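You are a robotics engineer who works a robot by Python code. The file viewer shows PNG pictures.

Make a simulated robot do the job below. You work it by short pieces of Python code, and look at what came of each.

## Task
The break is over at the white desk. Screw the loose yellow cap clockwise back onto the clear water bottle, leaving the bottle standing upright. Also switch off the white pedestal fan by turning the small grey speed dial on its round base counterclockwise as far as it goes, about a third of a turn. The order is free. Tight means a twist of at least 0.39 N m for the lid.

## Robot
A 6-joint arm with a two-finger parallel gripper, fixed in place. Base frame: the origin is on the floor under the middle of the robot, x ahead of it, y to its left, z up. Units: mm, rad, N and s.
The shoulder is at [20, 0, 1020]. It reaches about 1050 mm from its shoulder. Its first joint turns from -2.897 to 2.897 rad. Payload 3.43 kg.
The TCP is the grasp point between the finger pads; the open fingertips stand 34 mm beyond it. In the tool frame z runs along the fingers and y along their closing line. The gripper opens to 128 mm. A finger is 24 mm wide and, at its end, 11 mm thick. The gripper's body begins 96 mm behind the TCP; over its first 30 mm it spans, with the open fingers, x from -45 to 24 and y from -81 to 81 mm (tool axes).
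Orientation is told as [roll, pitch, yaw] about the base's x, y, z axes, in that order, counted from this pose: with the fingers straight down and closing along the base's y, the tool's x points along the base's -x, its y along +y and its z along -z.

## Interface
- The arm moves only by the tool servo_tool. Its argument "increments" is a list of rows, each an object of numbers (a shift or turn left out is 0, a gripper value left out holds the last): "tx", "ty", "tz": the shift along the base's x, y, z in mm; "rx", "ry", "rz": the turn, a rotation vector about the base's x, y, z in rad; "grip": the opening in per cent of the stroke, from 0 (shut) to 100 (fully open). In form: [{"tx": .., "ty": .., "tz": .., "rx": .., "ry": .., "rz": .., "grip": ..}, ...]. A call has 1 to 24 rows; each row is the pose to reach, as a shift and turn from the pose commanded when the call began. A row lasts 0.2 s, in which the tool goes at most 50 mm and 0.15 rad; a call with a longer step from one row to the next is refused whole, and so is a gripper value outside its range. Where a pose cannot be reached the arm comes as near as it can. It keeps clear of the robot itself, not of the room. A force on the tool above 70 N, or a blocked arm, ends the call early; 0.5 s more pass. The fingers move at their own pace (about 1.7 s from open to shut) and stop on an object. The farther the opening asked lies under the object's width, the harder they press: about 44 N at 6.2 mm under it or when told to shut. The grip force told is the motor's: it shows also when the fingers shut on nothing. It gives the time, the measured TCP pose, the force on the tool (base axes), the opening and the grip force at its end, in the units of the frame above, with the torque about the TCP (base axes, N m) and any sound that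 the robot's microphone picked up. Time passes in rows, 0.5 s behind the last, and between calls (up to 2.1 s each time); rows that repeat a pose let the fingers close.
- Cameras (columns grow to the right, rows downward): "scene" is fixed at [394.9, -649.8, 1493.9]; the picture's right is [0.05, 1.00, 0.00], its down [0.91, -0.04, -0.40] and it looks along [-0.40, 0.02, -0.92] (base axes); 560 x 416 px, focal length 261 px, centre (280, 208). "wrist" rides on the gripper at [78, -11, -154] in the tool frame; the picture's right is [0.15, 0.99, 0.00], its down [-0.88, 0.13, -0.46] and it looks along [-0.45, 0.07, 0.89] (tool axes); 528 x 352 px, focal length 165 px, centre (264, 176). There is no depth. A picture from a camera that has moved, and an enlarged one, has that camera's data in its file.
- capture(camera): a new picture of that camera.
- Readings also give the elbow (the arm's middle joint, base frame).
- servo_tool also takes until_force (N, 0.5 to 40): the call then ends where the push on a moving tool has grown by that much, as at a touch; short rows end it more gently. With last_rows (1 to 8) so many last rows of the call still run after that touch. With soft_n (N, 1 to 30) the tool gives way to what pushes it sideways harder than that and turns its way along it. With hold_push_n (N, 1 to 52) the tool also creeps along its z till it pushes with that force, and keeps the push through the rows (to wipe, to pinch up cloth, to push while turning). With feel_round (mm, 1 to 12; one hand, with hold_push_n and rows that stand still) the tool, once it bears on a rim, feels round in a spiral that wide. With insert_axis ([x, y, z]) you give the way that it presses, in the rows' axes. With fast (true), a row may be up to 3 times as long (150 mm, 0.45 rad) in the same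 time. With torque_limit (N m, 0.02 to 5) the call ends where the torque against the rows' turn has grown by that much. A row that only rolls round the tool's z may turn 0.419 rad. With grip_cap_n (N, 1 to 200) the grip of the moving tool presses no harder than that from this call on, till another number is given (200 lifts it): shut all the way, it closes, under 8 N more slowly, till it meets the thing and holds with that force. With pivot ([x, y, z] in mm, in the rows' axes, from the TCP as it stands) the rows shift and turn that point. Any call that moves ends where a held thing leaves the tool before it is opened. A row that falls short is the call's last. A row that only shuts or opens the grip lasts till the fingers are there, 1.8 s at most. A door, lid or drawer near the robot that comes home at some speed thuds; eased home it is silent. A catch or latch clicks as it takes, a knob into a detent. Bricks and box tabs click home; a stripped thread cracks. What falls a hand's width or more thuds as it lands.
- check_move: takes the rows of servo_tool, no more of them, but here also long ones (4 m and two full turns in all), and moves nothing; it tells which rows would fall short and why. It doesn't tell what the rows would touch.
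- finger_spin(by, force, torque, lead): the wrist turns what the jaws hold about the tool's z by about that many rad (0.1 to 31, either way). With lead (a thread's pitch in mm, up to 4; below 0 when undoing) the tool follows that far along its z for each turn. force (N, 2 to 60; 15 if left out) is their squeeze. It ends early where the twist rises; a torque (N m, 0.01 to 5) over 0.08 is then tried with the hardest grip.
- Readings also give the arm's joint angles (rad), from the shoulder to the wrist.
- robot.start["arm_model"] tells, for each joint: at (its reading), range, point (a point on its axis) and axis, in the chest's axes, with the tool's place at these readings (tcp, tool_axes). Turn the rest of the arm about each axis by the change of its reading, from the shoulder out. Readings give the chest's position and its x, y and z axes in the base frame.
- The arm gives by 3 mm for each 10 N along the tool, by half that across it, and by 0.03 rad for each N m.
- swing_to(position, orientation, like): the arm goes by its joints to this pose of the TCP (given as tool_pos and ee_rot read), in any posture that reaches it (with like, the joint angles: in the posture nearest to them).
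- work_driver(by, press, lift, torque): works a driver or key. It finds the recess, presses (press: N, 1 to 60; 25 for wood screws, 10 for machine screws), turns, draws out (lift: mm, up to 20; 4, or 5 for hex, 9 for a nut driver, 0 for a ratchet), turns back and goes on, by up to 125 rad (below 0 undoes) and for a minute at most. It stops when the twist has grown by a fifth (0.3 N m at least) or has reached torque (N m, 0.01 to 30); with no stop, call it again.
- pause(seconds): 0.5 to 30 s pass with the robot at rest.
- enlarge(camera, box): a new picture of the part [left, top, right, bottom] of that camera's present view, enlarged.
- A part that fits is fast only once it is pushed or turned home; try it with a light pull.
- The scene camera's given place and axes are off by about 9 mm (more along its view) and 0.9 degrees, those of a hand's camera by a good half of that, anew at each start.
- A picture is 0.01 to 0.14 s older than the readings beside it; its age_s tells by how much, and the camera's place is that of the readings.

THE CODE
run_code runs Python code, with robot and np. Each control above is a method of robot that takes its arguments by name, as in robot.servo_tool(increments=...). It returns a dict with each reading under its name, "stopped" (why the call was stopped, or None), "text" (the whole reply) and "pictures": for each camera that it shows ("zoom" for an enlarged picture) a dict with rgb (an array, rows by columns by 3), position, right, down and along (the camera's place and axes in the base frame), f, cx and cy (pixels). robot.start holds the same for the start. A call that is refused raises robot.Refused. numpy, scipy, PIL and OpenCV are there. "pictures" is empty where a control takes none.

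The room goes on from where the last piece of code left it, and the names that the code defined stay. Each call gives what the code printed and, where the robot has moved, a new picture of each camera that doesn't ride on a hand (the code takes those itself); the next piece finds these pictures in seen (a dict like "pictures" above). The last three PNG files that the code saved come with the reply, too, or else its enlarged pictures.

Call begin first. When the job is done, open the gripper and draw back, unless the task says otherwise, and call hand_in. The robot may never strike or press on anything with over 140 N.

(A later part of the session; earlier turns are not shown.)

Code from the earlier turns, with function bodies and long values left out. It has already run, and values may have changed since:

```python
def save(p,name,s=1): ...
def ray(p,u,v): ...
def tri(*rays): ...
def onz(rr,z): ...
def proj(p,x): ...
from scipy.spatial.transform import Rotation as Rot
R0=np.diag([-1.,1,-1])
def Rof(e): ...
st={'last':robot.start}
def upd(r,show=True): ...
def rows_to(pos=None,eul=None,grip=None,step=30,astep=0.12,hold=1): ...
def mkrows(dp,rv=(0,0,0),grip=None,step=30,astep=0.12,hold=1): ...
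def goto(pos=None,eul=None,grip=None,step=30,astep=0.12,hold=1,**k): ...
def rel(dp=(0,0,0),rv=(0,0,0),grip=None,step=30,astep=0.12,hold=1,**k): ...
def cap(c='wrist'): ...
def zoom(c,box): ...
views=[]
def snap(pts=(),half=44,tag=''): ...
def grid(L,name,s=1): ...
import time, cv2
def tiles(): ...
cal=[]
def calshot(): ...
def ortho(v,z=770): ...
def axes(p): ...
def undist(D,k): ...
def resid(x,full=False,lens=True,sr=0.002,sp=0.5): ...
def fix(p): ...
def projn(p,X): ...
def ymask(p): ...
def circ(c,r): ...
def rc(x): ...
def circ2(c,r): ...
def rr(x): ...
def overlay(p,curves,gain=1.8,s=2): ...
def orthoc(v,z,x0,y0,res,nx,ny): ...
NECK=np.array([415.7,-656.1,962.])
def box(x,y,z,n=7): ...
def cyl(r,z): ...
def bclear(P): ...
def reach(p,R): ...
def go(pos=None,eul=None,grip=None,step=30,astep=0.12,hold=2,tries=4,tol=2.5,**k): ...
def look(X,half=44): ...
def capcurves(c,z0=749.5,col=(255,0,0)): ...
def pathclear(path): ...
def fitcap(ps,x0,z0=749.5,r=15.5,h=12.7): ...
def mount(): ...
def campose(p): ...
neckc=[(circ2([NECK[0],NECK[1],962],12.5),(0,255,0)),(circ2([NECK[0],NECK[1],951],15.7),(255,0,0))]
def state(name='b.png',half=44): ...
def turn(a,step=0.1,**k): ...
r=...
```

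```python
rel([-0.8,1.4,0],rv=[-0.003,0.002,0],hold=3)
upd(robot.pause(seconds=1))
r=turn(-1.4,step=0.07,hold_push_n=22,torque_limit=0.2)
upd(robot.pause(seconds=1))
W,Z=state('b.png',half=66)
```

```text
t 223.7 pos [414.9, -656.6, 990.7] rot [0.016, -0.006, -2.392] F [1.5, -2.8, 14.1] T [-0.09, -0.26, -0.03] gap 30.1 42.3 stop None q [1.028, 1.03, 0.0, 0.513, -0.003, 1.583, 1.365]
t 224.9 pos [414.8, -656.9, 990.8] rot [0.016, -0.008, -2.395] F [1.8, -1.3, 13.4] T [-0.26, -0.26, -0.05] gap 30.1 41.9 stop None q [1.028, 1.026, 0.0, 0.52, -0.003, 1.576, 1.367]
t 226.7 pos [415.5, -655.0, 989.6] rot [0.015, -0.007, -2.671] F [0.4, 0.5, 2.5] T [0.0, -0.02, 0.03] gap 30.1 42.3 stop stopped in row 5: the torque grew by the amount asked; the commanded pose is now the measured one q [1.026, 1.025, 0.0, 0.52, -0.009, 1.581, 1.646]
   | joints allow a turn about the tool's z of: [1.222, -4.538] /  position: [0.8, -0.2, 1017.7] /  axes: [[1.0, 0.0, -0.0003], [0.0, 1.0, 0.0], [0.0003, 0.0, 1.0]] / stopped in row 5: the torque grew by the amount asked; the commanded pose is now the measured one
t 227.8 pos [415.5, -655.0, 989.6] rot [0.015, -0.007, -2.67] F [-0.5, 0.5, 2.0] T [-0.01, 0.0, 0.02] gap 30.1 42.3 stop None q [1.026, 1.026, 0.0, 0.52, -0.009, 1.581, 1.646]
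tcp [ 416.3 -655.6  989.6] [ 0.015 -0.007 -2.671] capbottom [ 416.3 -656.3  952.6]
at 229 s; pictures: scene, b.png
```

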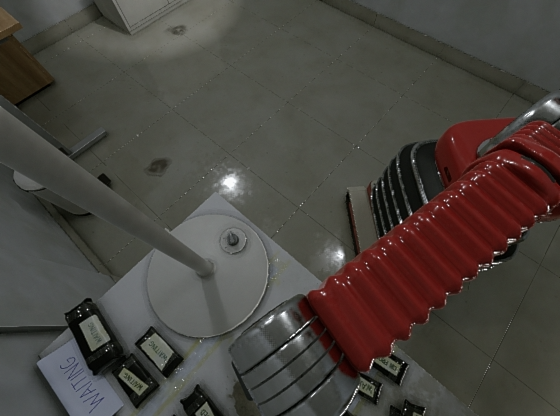

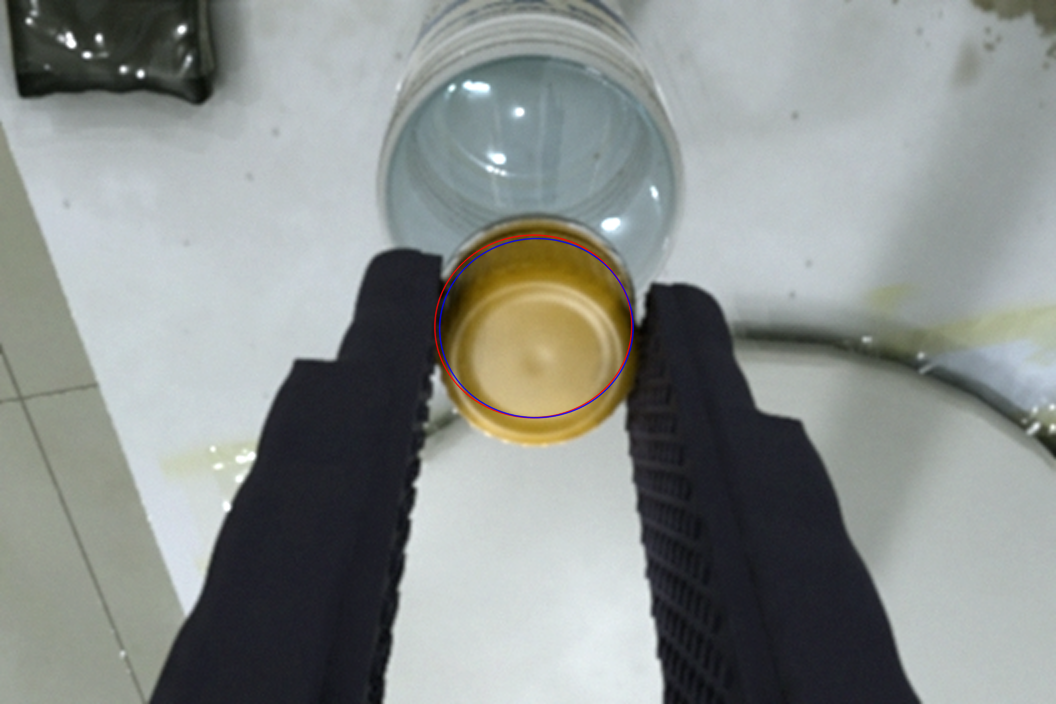

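```python
rel([0,0.2,0],rv=[-0.012,0.006,0],hold=3)
def unwrap(ps,r=30.5,c=NECK,z=(780,900)):
    ang=np.radians(np.arange(0,360,0.25)); zz=np.arange(z[1],z[0],-0.4)
    A,Zz=np.meshgrid(ang,zz); P=np.stack([c[0]+r*np.cos(A),c[1]+r*np.sin(A),Zz],-1); N=np.stack([np.cos(A),np.sin(A),0*A],-1)
    out=np.zeros(A.shape+(3,),np.uint8)
    for t in ps:
        uv=projn(t,P)-0.5; u=uv[...,0].astype(np.float32); w=uv[...,1].astype(np.float32)
        ok=(((t['position']-P)*N).sum(-1)>0)&(u>=0)&(u<=527)&(w>=0)&(w<=351)
        o=cv2.remap(t['rgb'],u,w,cv2.INTER_LINEAR); out[ok]=np.clip(o[ok]*1.7,0,255)
    for a in range(0,360,30): cv2.putText(out,'|%d'%a,(a*4,12),0,0.4,(255,255,0))
    return {'rgb':out}
def label():
    return look(np.array([NECK[0],NECK[1],850]),40)[1]
r=upd(robot.servo_tool(increments=[{'rz':0}]*10,hold_push_n=35))
upd(robot.pause(seconds=1))
L0=label()
U_ref=unwrap([fix(views[3]['Z'][0]),fix(views[4]['Z'][1]),fix(views[5]['Z'][1]),fix(views[0]['Z'][1]),fix(cal[5]['T'][4])])
grid([[U_ref],[unwrap([L0])]],'a.png')
W,Z=state('b.png',half=66)
```

```text
t 231.6 pos [416.0, -654.5, 991.0] rot [0.014, -0.011, -2.669] F [-1.1, 1.2, 3.1] T [0.35, 0.02, 0.0] gap 30.1 42.3 stop None q [1.023, 1.025, 0.0, 0.524, -0.014, 1.581, 1.648]
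t 233.9 pos [415.0, -654.8, 989.4] rot [0.026, -0.014, -2.672] F [-0.1, 1.5, 33.3] T [0.31, 0.05, -0.04] gap 30.1 42.2 stop None q [1.023, 1.009, 0.0, 0.555, -0.016, 1.553, 1.648]
t 235.1 pos [414.9, -654.8, 989.4] rot [0.026, -0.016, -2.672] F [0.7, 1.9, 34.6] T [0.38, 0.13, 0.03] gap 30.1 42.1 stop None q [1.023, 1.011, 0.0, 0.552, -0.017, 1.555, 1.648]
tcp [ 415.  -655.8  990.4] [ 0.025 -0.018 -2.672] capbottom [ 414.9 -657.   953.5]
at 237 s; pictures: scene, a.png, b.png
```

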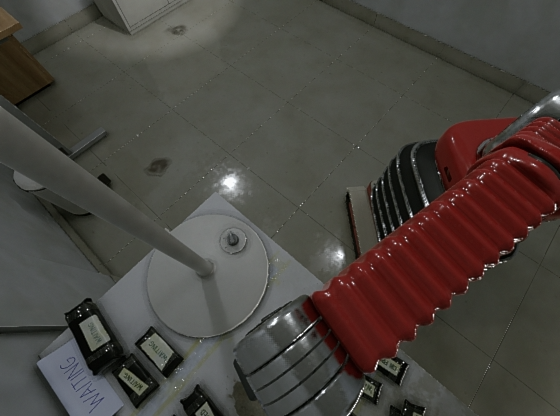

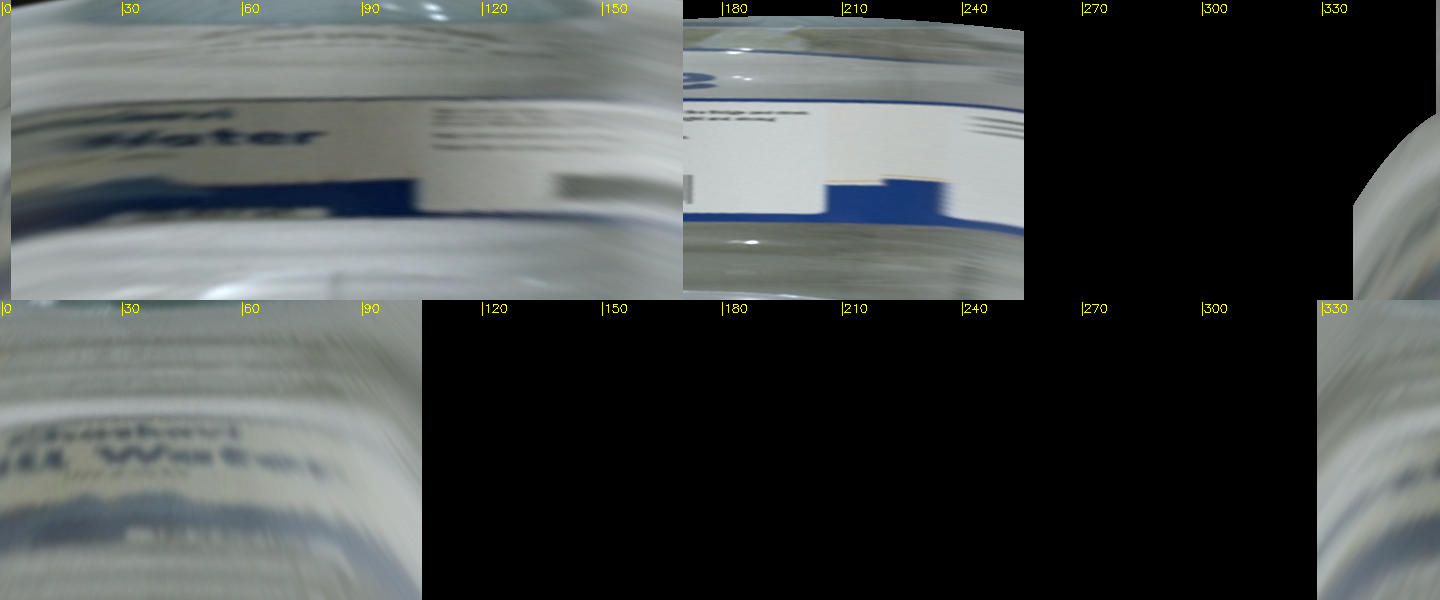

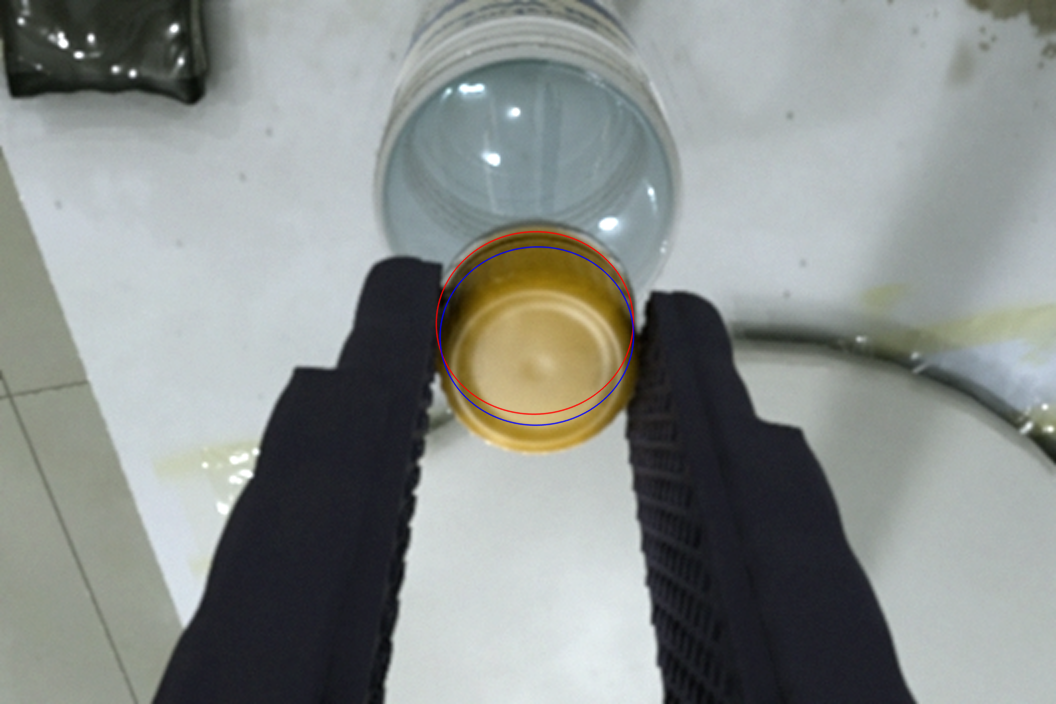

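```python
def tilt():
    z=Rof(st['last']['ee_rot'])[:,2]; return np.cross(z,[0,0,-1.])  # rotation vector that levels the tool
upd(robot.servo_tool(increments=[{'rz':0}]*8,hold_push_n=6))
t_=tilt(); print(t_)
rel([0,0,0],rv=t_,astep=0.008,hold=3,pivot=[0,0,-30])
upd(robot.pause(seconds=1)); print(tilt())
W,Z=state('b.png',half=66)
```

```text
t 241.2 pos [415.2, -654.9, 989.2] rot [0.022, -0.019, -2.67] F [-0.3, -0.7, 6.0] T [0.07, 0.09, -0.05] gap 30.1 42.2 stop None q [1.021, 1.014, 0.0, 0.543, -0.021, 1.564, 1.648]
[ 0.02822623 -0.00692704  0.        ]
t 242.9 pos [416.0, -658.0, 989.4] rot [0.011, -0.005, -2.669] F [-1.2, -0.3, 4.9] T [-0.19, 0.11, 0.03] gap 30.1 42.6 stop None q [1.028, 1.047, 0.0, 0.478, -0.005, 1.606, 1.641]
t 244.0 pos [416.3, -658.1, 989.4] rot [0.011, -0.005, -2.669] F [-0.6, -0.1, 4.6] T [-0.27, 0.01, 0.04] gap 30.1 42.2 stop None q [1.028, 1.051, 0.0, 0.473, -0.005, 1.607, 1.642]
[0.01206994 0.00055539 0.        ]
tcp [ 416.  -658.1  989. ] [ 0.01  -0.006 -2.671] capbottom [ 415.9 -658.6  952. ]
at 245 s; pictures: scene, b.png
```

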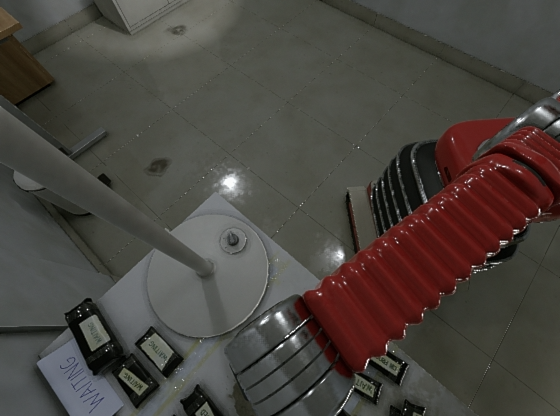

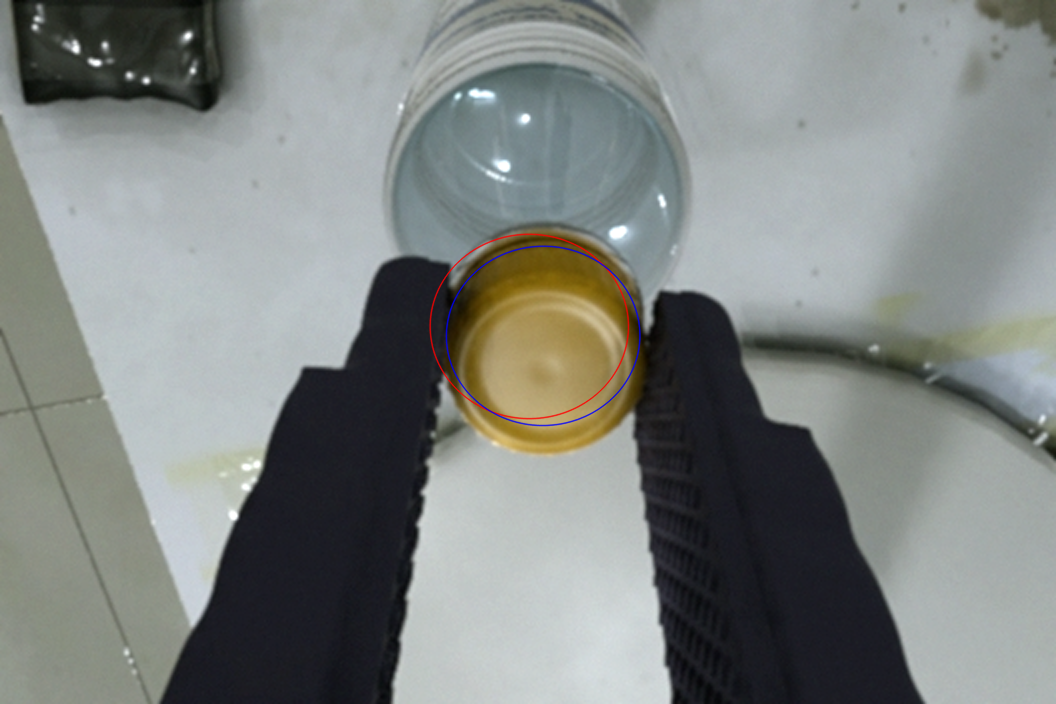

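```python
upd(robot.servo_tool(increments=[{'rz':0}]*5,hold_push_n=1.5))
upd(robot.servo_tool(increments=[{'grip':38}]*3))
go(np.array([415.7,-656.1,992]),[0,0,-2.67],hold=3,tol=1.2,tries=2)
W,Z=state('a.png')
go(np.array([415.7,-656.1,992]),[0,0,-1.2],hold=3,tol=1.2,tries=3)
W,Z=state('b.png'); print(tilt())
```

```text
t 248.1 pos [416.6, -657.6, 989.3] rot [0.009, -0.003, -2.669] F [-1.2, -0.8, 0.4] T [-0.26, 0.03, 0.0] gap 30.1 42.3 stop None q [1.028, 1.054, 0.0, 0.466, -0.003, 1.613, 1.642]
t 249.6 pos [414.8, -657.1, 989.3] rot [0.001, 0.001, -2.671] F [-0.9, -0.4, 0.3] T [0.03, -0.02, 0.01] gap 47.9 0.1 stop None q [1.03, 1.061, 0.0, 0.454, 0.002, 1.625, 1.641]
t 251.6 pos [415.0, -655.5, 991.8] rot [0.001, 0.001, -2.671] F [-0.3, -0.3, -0.6] T [0.0, 0.03, 0.01] gap 47.9 0.0 stop None q [1.03, 1.052, 0.0, 0.461, 0.002, 1.627, 1.641]
tcp [ 414.  -656.   991.7] [-0.     0.003 -2.67 ] capbottom [ 414.1 -655.9  954.7]
t 258.3 pos [416.9, -658.3, 991.5] rot [-0.007, 0.006, -1.194] F [1.3, -0.3, 0.3] T [-0.03, -0.01, -0.03] gap 47.9 0.1 stop None q [1.026, 1.094, 0.0, 0.384, -0.007, 1.67, 0.168]
tcp [ 416.7 -657.2  991.5] [-0.01   0.004 -1.193] capbottom [ 416.3 -657.3  954.5]
[-0.00300334 -0.00871648 -0.        ]
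at 259 s; pictures: scene, a.png, b.png
```

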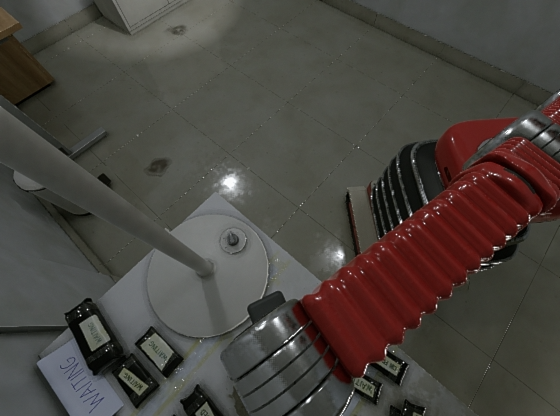

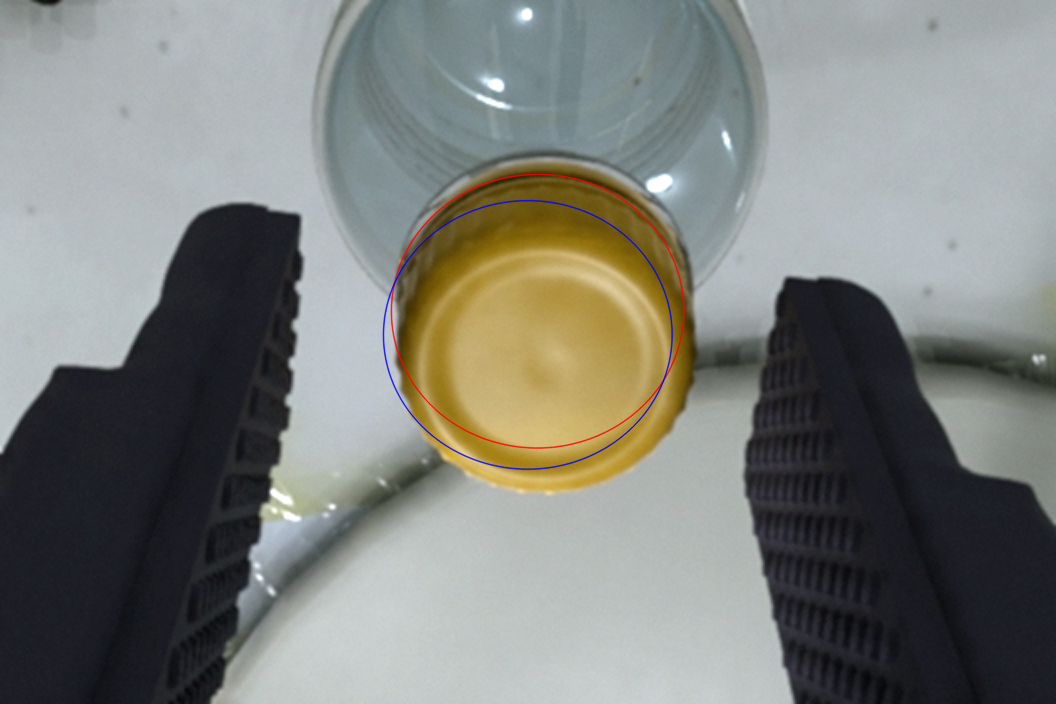

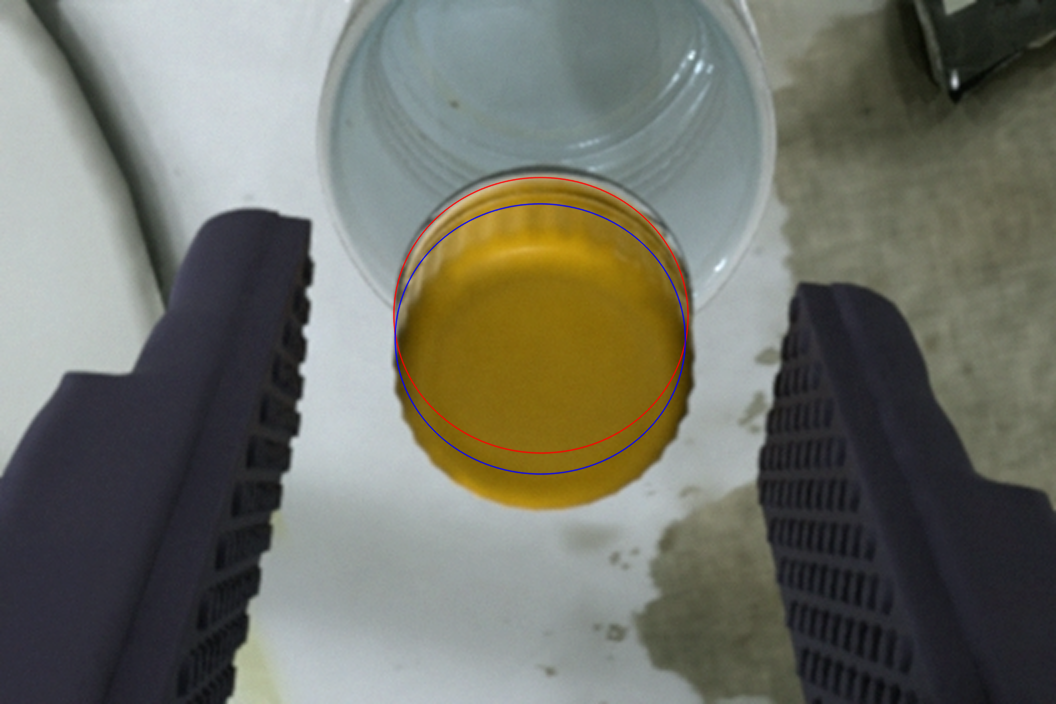

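```python
rel([-0.3,0.6,-2.5],rv=tilt()*0.7,hold=3); print(tilt())
W,Z=state('a.png')
upd(robot.servo_tool(increments=[{'grip':0}]*3,grip_cap_n=200))
upd(robot.pause(seconds=1)); print(tilt())
r=upd(robot.servo_tool(increments=[{'rz':0}]*10,hold_push_n=35))
upd(robot.pause(seconds=1)); print(tilt())
L1=label()
W,Z=state('b.png')
```

```text
t 262.0 pos [417.4, -655.4, 990.1] rot [-0.002, -0.007, -1.194] F [0.2, -0.3, 0.0] T [0.03, 0.03, 0.01] gap 47.9 0.0 stop None q [1.026, 1.052, 0.0, 0.468, -0.003, 1.614, 0.168]
[0.00724476 0.00071588 0.        ]
tcp [ 416.8 -655.7  989.9] [-0.002 -0.007 -1.194] capbottom [ 416.8 -655.9  952.9]
t 264.9 pos [416.9, -655.4, 990.4] rot [-0.005, -0.008, -1.193] F [0.1, -0.1, 1.4] T [-0.03, -0.01, -0.03] gap 30.6 43.8 stop None q [1.026, 1.051, 0.0, 0.471, -0.003, 1.613, 0.166]
t 266.1 pos [416.9, -655.4, 990.4] rot [-0.005, -0.008, -1.193] F [0.0, -0.4, 1.6] T [0.01, -0.04, 0.03] gap 30.6 44.0 stop None q [1.026, 1.051, 0.0, 0.471, -0.003, 1.613, 0.166]
[ 0.00928002 -0.00169646  0.        ]
t 268.5 pos [416.9, -655.3, 990.3] rot [0.001, -0.013, -1.194] F [1.3, 0.2, 34.2] T [0.11, 0.06, -0.03] gap 30.6 44.1 stop None q [1.028, 1.037, 0.0, 0.497, 0.0, 1.592, 0.169]
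t 269.7 pos [416.9, -655.3, 990.3] rot [0.001, -0.015, -1.192] F [0.1, 0.5, 33.8] T [0.04, 0.05, 0.01] gap 30.6 44.1 stop None q [1.026, 1.037, 0.0, 0.501, 0.0, 1.59, 0.168]
[0.01356632 0.00647594 0.        ]
tcp [ 416.5 -656.5  989. ] [ 0.001 -0.016 -1.195] capbottom [ 416.8 -657.   952. ]
at 271 s; pictures: scene, a.png, b.png
```

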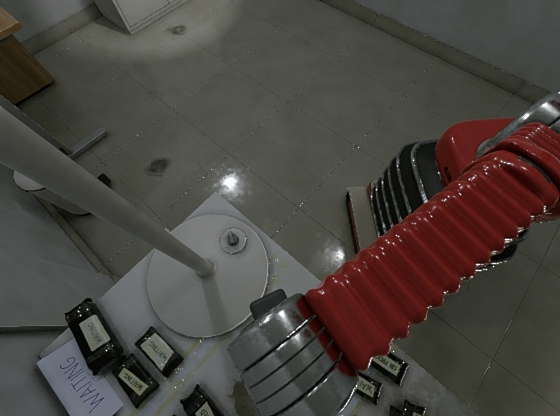

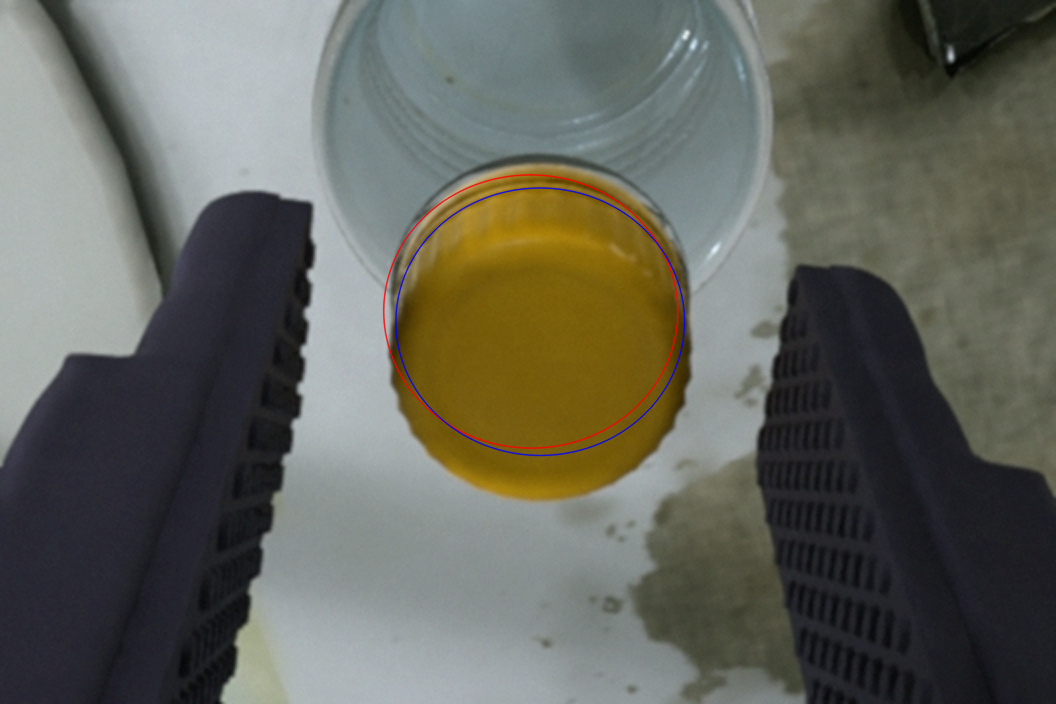

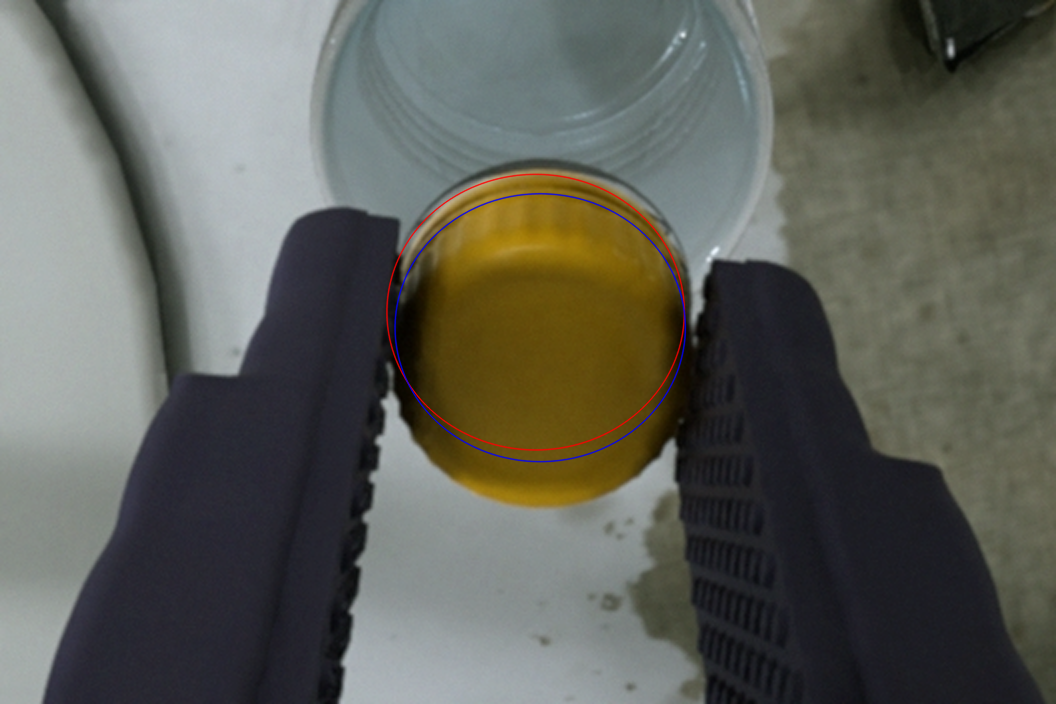

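```python
for i in range(8):
    r=robot.servo_tool(increments=[{'rz':-0.02},{'rz':-0.04},{'rz':-0.04},{'rz':-0.04}],hold_push_n=35,torque_limit=0.45); upd(r)
    if r['stopped'] or r['ft_torque'][2]>0.48: break
upd(robot.pause(seconds=0.5))
L2=label(); grid([[unwrap([L1])],[unwrap([L2])]],'a.png')
W,Z=state('b.png')
```

```text
t 274.6 pos [416.9, -657.4, 990.8] rot [-0.001, -0.019, -1.229] F [1.1, 1.2, 35.2] T [0.04, 0.16, 0.19] gap 30.6 44.6 stop None q [1.026, 1.026, 0.0, 0.518, -0.003, 1.578, 0.204]
t 275.7 pos [417.2, -657.5, 990.7] rot [0.001, -0.02, -1.264] F [-0.8, 1.3, 35.7] T [0.05, -0.05, 0.24] gap 30.5 43.6 stop None q [1.026, 1.03, 0.0, 0.511, -0.002, 1.581, 0.237]
t 276.8 pos [417.3, -657.5, 990.7] rot [0.003, -0.02, -1.302] F [-0.6, 0.6, 35.6] T [0.08, -0.06, 0.26] gap 30.5 43.9 stop None q [1.026, 1.026, 0.0, 0.52, -0.003, 1.576, 0.276]
t 277.9 pos [415.3, -657.1, 989.8] rot [0.008, -0.021, -1.345] F [1.4, 2.3, 34.5] T [-0.02, -0.07, 0.31] gap 30.5 44.4 stop None q [1.028, 1.025, 0.0, 0.525, 0.002, 1.571, 0.316]
t 279.0 pos [415.2, -657.2, 989.8] rot [0.007, -0.021, -1.382] F [1.0, 0.1, 34.9] T [0.05, -0.13, 0.28] gap 30.5 44.0 stop None q [1.028, 1.028, 0.0, 0.517, 0.002, 1.576, 0.356]
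t 280.1 pos [415.3, -657.2, 989.8] rot [0.005, -0.019, -1.425] F [0.3, 0.1, 33.8] T [-0.06, -0.16, 0.21] gap 30.5 44.0 stop None q [1.026, 1.03, 0.0, 0.511, -0.003, 1.58, 0.396]
t 281.3 pos [415.2, -657.3, 989.7] rot [0.005, -0.017, -1.457] F [-1.7, 0.2, 35.3] T [-0.01, 0.02, 0.29] gap 30.5 44.0 stop None q [1.026, 1.037, 0.0, 0.501, -0.003, 1.587, 0.433]
t 282.4 pos [415.3, -656.9, 989.7] rot [0.004, -0.021, -1.511] F [-0.7, -0.9, 34.8] T [-0.04, -0.03, 0.23] gap 30.5 43.8 stop None q [1.025, 1.028, 0.0, 0.517, -0.005, 1.578, 0.483]
t 283.1 pos [415.3, -656.9, 989.8] rot [0.002, -0.023, -1.51] F [-1.1, -0.7, 34.6] T [-0.01, -0.02, 0.22] gap 30.5 44.4 stop None q [1.025, 1.026, 0.0, 0.518, -0.007, 1.574, 0.485]
tcp [ 417.4 -655.5  989.8] [ 0.006 -0.021 -1.512] capbottom [ 417.7 -656.3  952.8]
at 285 s; pictures: scene, a.png, b.png
```

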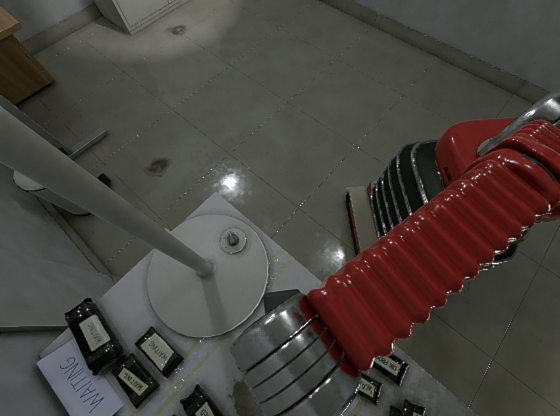

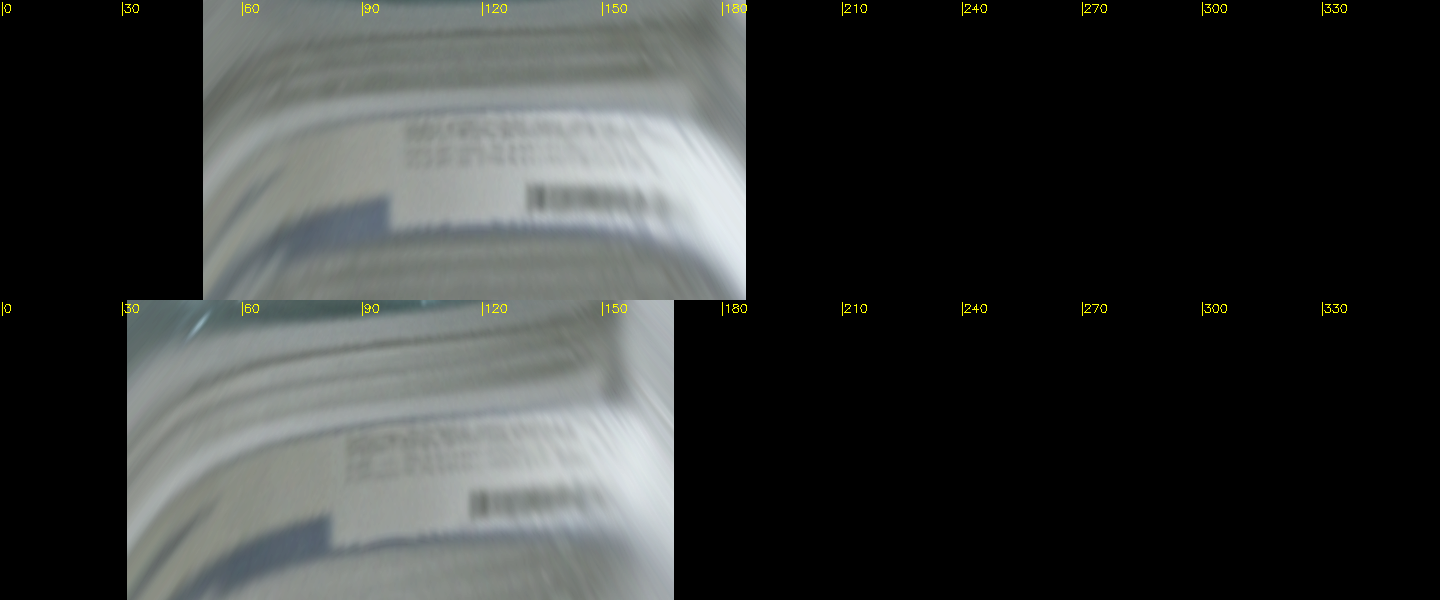

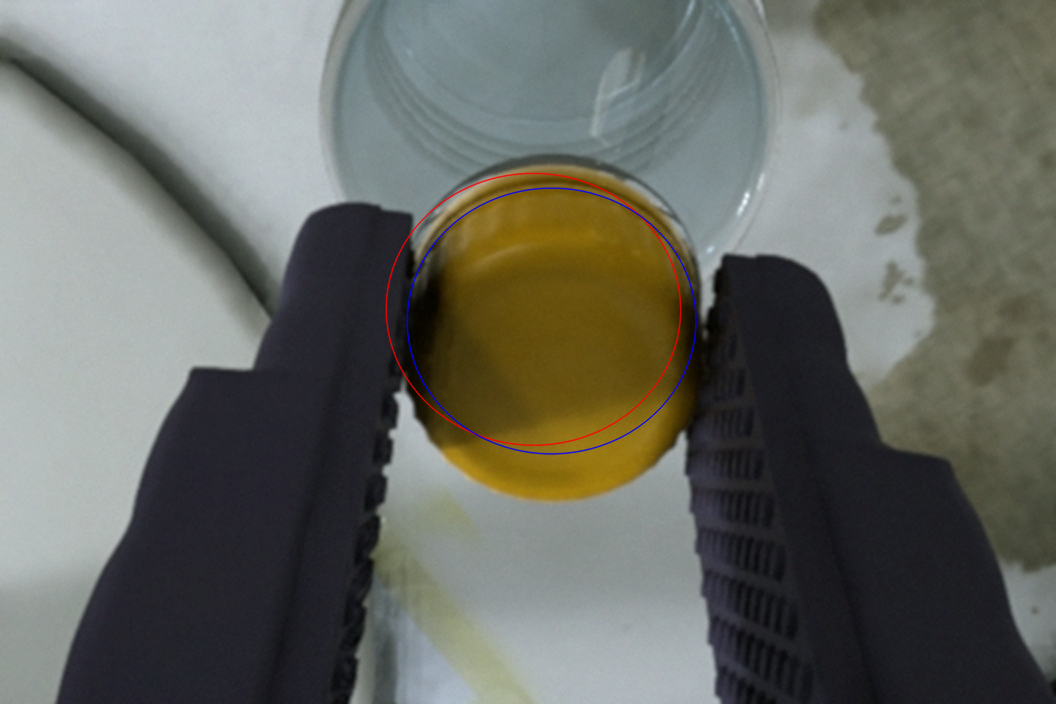

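```python
upd(robot.servo_tool(increments=[{'rz':0.005}]*10,hold_push_n=1))
upd(robot.servo_tool(increments=[{'grip':38}]*3))
go(np.array([416.3,-656.0,989.5]),[0,0,-1.5],hold=3,tol=1.2,tries=1)
W,Z=state('a.png'); La=label(); print(tilt())
upd(robot.servo_tool(increments=[{'grip':0}]*3))
r=turn(0.55,step=0.05,hold_push_n=1,torque_limit=0.15)
upd(robot.servo_tool(increments=[{'grip':38}]*3))
W,Z=state('b.png'); Lb=label(); print(tilt())
grid([[U_ref],[unwrap([La])],[unwrap([Lb])]],'c.png')
```

```text
t 289.2 pos [417.0, -657.1, 990.5] rot [0.004, -0.009, -1.515] F [-0.3, -0.3, 1.0] T [-0.16, -0.11, 0.02] gap 30.5 44.4 stop None q [1.026, 1.052, 0.0, 0.466, -0.002, 1.613, 0.487]
t 290.7 pos [417.5, -656.5, 990.4] rot [-0.004, -0.009, -1.513] F [-0.4, -0.3, 0.7] T [0.0, -0.02, 0.03] gap 48.6 0.1 stop None q [1.025, 1.056, 0.0, 0.463, -0.007, 1.618, 0.487]
t 291.7 pos [416.7, -655.7, 987.5] rot [0.001, 0.006, -1.498] F [0.3, -0.1, 0.0] T [-0.01, 0.01, -0.02] gap 48.6 0.1 stop None q [1.03, 1.068, 0.0, 0.442, 0.003, 1.634, 0.469]
tcp [ 417.4 -656.2  988.2] [ 0.001  0.004 -1.497] capbottom [ 417.4 -656.   951.2]
[-0.0060568   0.00056096  0.        ]
t 295.2 pos [416.2, -655.6, 988.0] rot [0.004, 0.005, -1.498] F [0.1, 0.0, -0.1] T [0.01, -0.12, 0.01] gap 30.3 43.9 stop None q [1.03, 1.068, 0.0, 0.443, 0.005, 1.635, 0.468]
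t 298.0 pos [416.6, -655.3, 987.9] rot [-0.002, 0.006, -0.944] F [-1.0, -0.5, 0.2] T [-0.02, 0.01, -0.06] gap 30.3 44.2 stop None q [1.028, 1.072, 0.0, 0.435, 0.0, 1.641, -0.082]
   | joints allow a turn about the tool's z of: [2.967, -2.793] /  position: [0.8, -0.3, 1017.7] /  axes: [[1.0, 0.0, -0.0003], [0.0, 1.0, 0.0001], [0.0003, -0.0001, 1.0]]
t 299.4 pos [414.1, -656.0, 989.0] rot [-0.002, 0.006, -0.944] F [-0.3, -0.3, 0.0] T [-0.01, -0.02, 0.02] gap 48.4 0.1 stop None q [1.028, 1.073, 0.0, 0.431, 0.0, 1.642, -0.082]
tcp [ 415.9 -656.4  988.7] [ 0.001  0.005 -0.948] capbottom [ 415.8 -656.2  951.7]
[-0.00368632 -0.00513911 -0.        ]
at 301 s; pictures: scene, a.png, b.png, c.png
```

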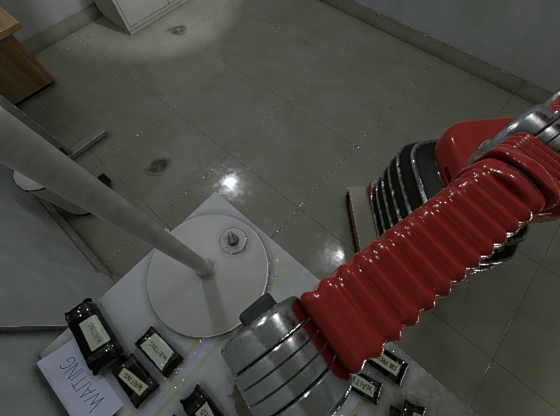

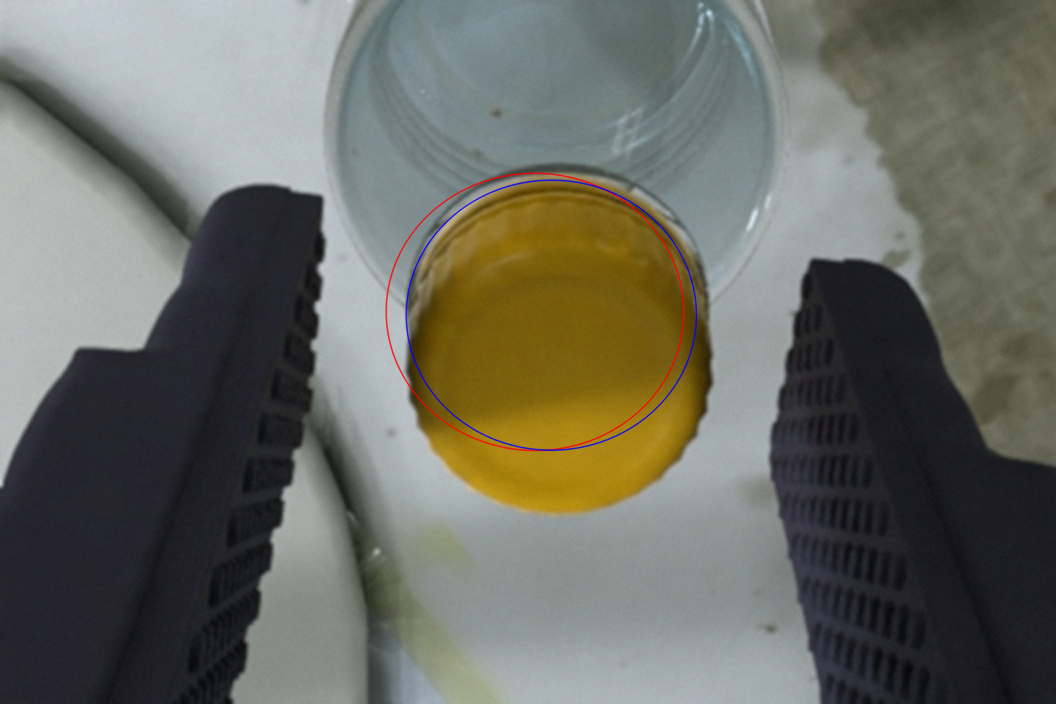

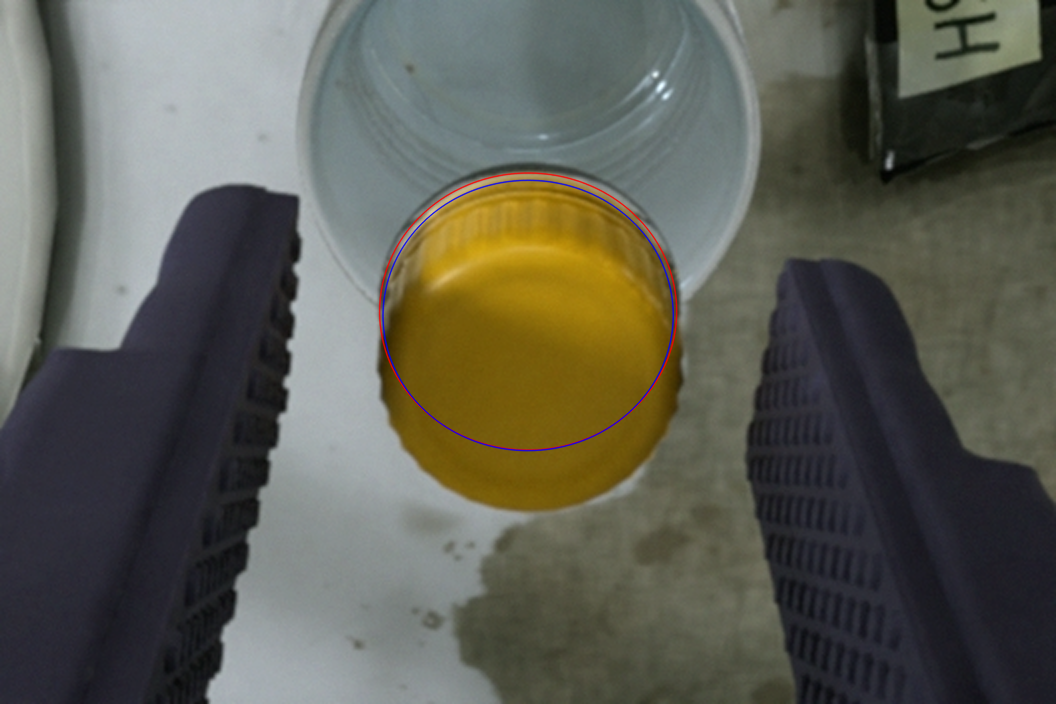

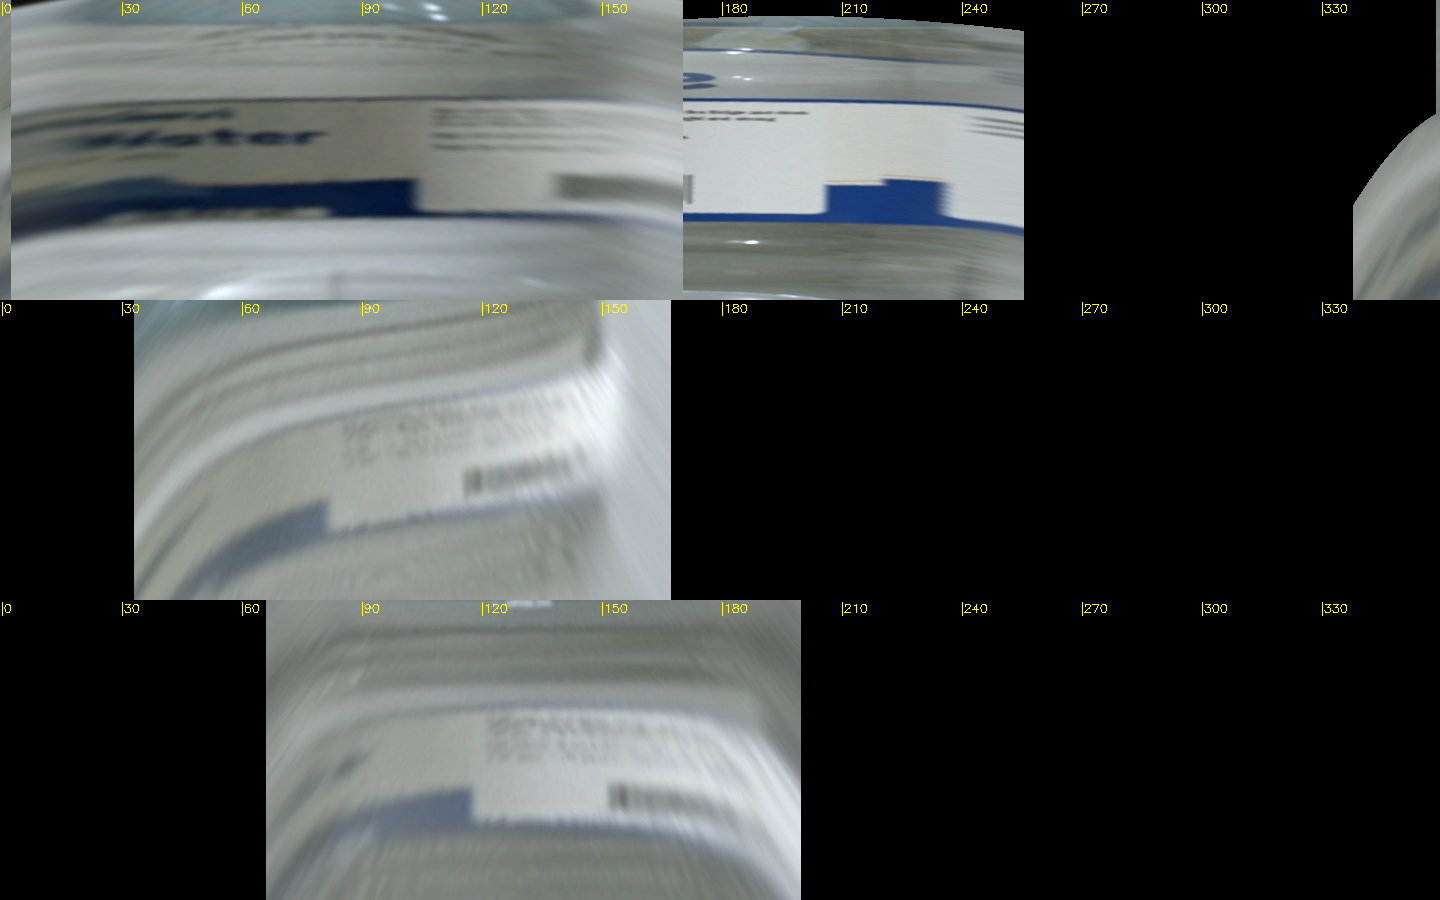

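```python
upd(robot.servo_tool(increments=[{'grip':0}]*3))
r=upd(robot.servo_tool(increments=[{'rz':0}]*12,hold_push_n=52))
upd(robot.pause(seconds=0.5)); print(tilt())
L1=label()
for i in range(5):
    r=robot.servo_tool(increments=[{'rz':-0.02},{'rz':-0.04}],hold_push_n=52,torque_limit=0.55); upd(r)
    if r['stopped'] or r['ft_torque'][2]>0.52: break
upd(robot.pause(seconds=0.5)); print(tilt())
L2=label(); grid([[unwrap([L1])],[unwrap([L2])]],'a.png')
W,Z=state('b.png')
```

```text
t 304.8 pos [414.2, -656.0, 989.1] rot [0.002, 0.004, -0.945] F [0.2, 0.0, 2.0] T [0.0, 0.0, 0.05] gap 30.0 43.9 stop None q [1.03, 1.068, 0.0, 0.442, 0.003, 1.635, -0.084]
t 307.6 pos [415.9, -654.8, 987.9] rot [0.003, -0.018, -0.947] F [-1.0, 3.2, 50.1] T [-0.01, 0.01, -0.03] gap 30.0 44.1 stop None q [1.03, 1.028, 0.0, 0.524, 0.005, 1.574, -0.082]
t 308.2 pos [415.9, -654.9, 987.9] rot [0.003, -0.018, -0.947] F [-1.2, 2.8, 50.4] T [-0.04, -0.04, -0.05] gap 30.0 44.4 stop None q [1.03, 1.026, 0.0, 0.525, 0.005, 1.573, -0.082]
[0.01285679 0.01294855 0.        ]
t 309.8 pos [415.3, -655.1, 986.0] rot [0.005, -0.021, -0.977] F [0.3, 3.5, 50.9] T [0.0, -0.04, 0.18] gap 30.1 44.1 stop None q [1.03, 1.019, 0.0, 0.543, 0.005, 1.56, -0.052]
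t 310.6 pos [415.0, -655.4, 985.4] rot [0.004, -0.023, -1.013] F [-0.6, 2.8, 49.3] T [0.03, -0.04, 0.17] gap 30.1 43.6 stop None q [1.03, 1.016, 0.0, 0.553, 0.005, 1.552, -0.016]
t 311.4 pos [415.0, -656.1, 984.5] rot [0.003, -0.017, -1.052] F [0.9, 2.9, 49.2] T [0.01, 0.0, 0.25] gap 30.6 43.1 stop None q [1.028, 1.025, 0.0, 0.539, 0.002, 1.562, 0.023]
t 312.2 pos [415.5, -655.0, 981.8] rot [0.003, -0.02, -1.096] F [0.4, -0.4, 48.1] T [-0.08, -0.02, 0.32] gap 30.5 43.6 stop None q [1.028, 1.016, 0.0, 0.559, 0.002, 1.548, 0.068]
t 313.4 pos [416.2, -654.7, 982.8] rot [0.005, -0.015, -1.136] F [0.7, 4.0, 49.6] T [-0.04, -0.03, 0.29] gap 30.4 44.3 stop None q [1.03, 1.026, 0.0, 0.543, 0.003, 1.559, 0.106]
t 314.0 pos [416.2, -654.7, 982.8] rot [0.005, -0.017, -1.138] F [0.0, 3.0, 49.1] T [-0.03, 0.0, 0.19] gap 30.1 44.4 stop None q [1.03, 1.026, 0.0, 0.545, 0.003, 1.555, 0.11]
[0.01333456 0.01166852 0.        ]
tcp [ 416.2 -657.5  979.6] [ 0.004 -0.018 -1.141] capbottom [ 416.6 -658.1  942.6]
at 316 s; pictures: scene, a.png, b.png
```

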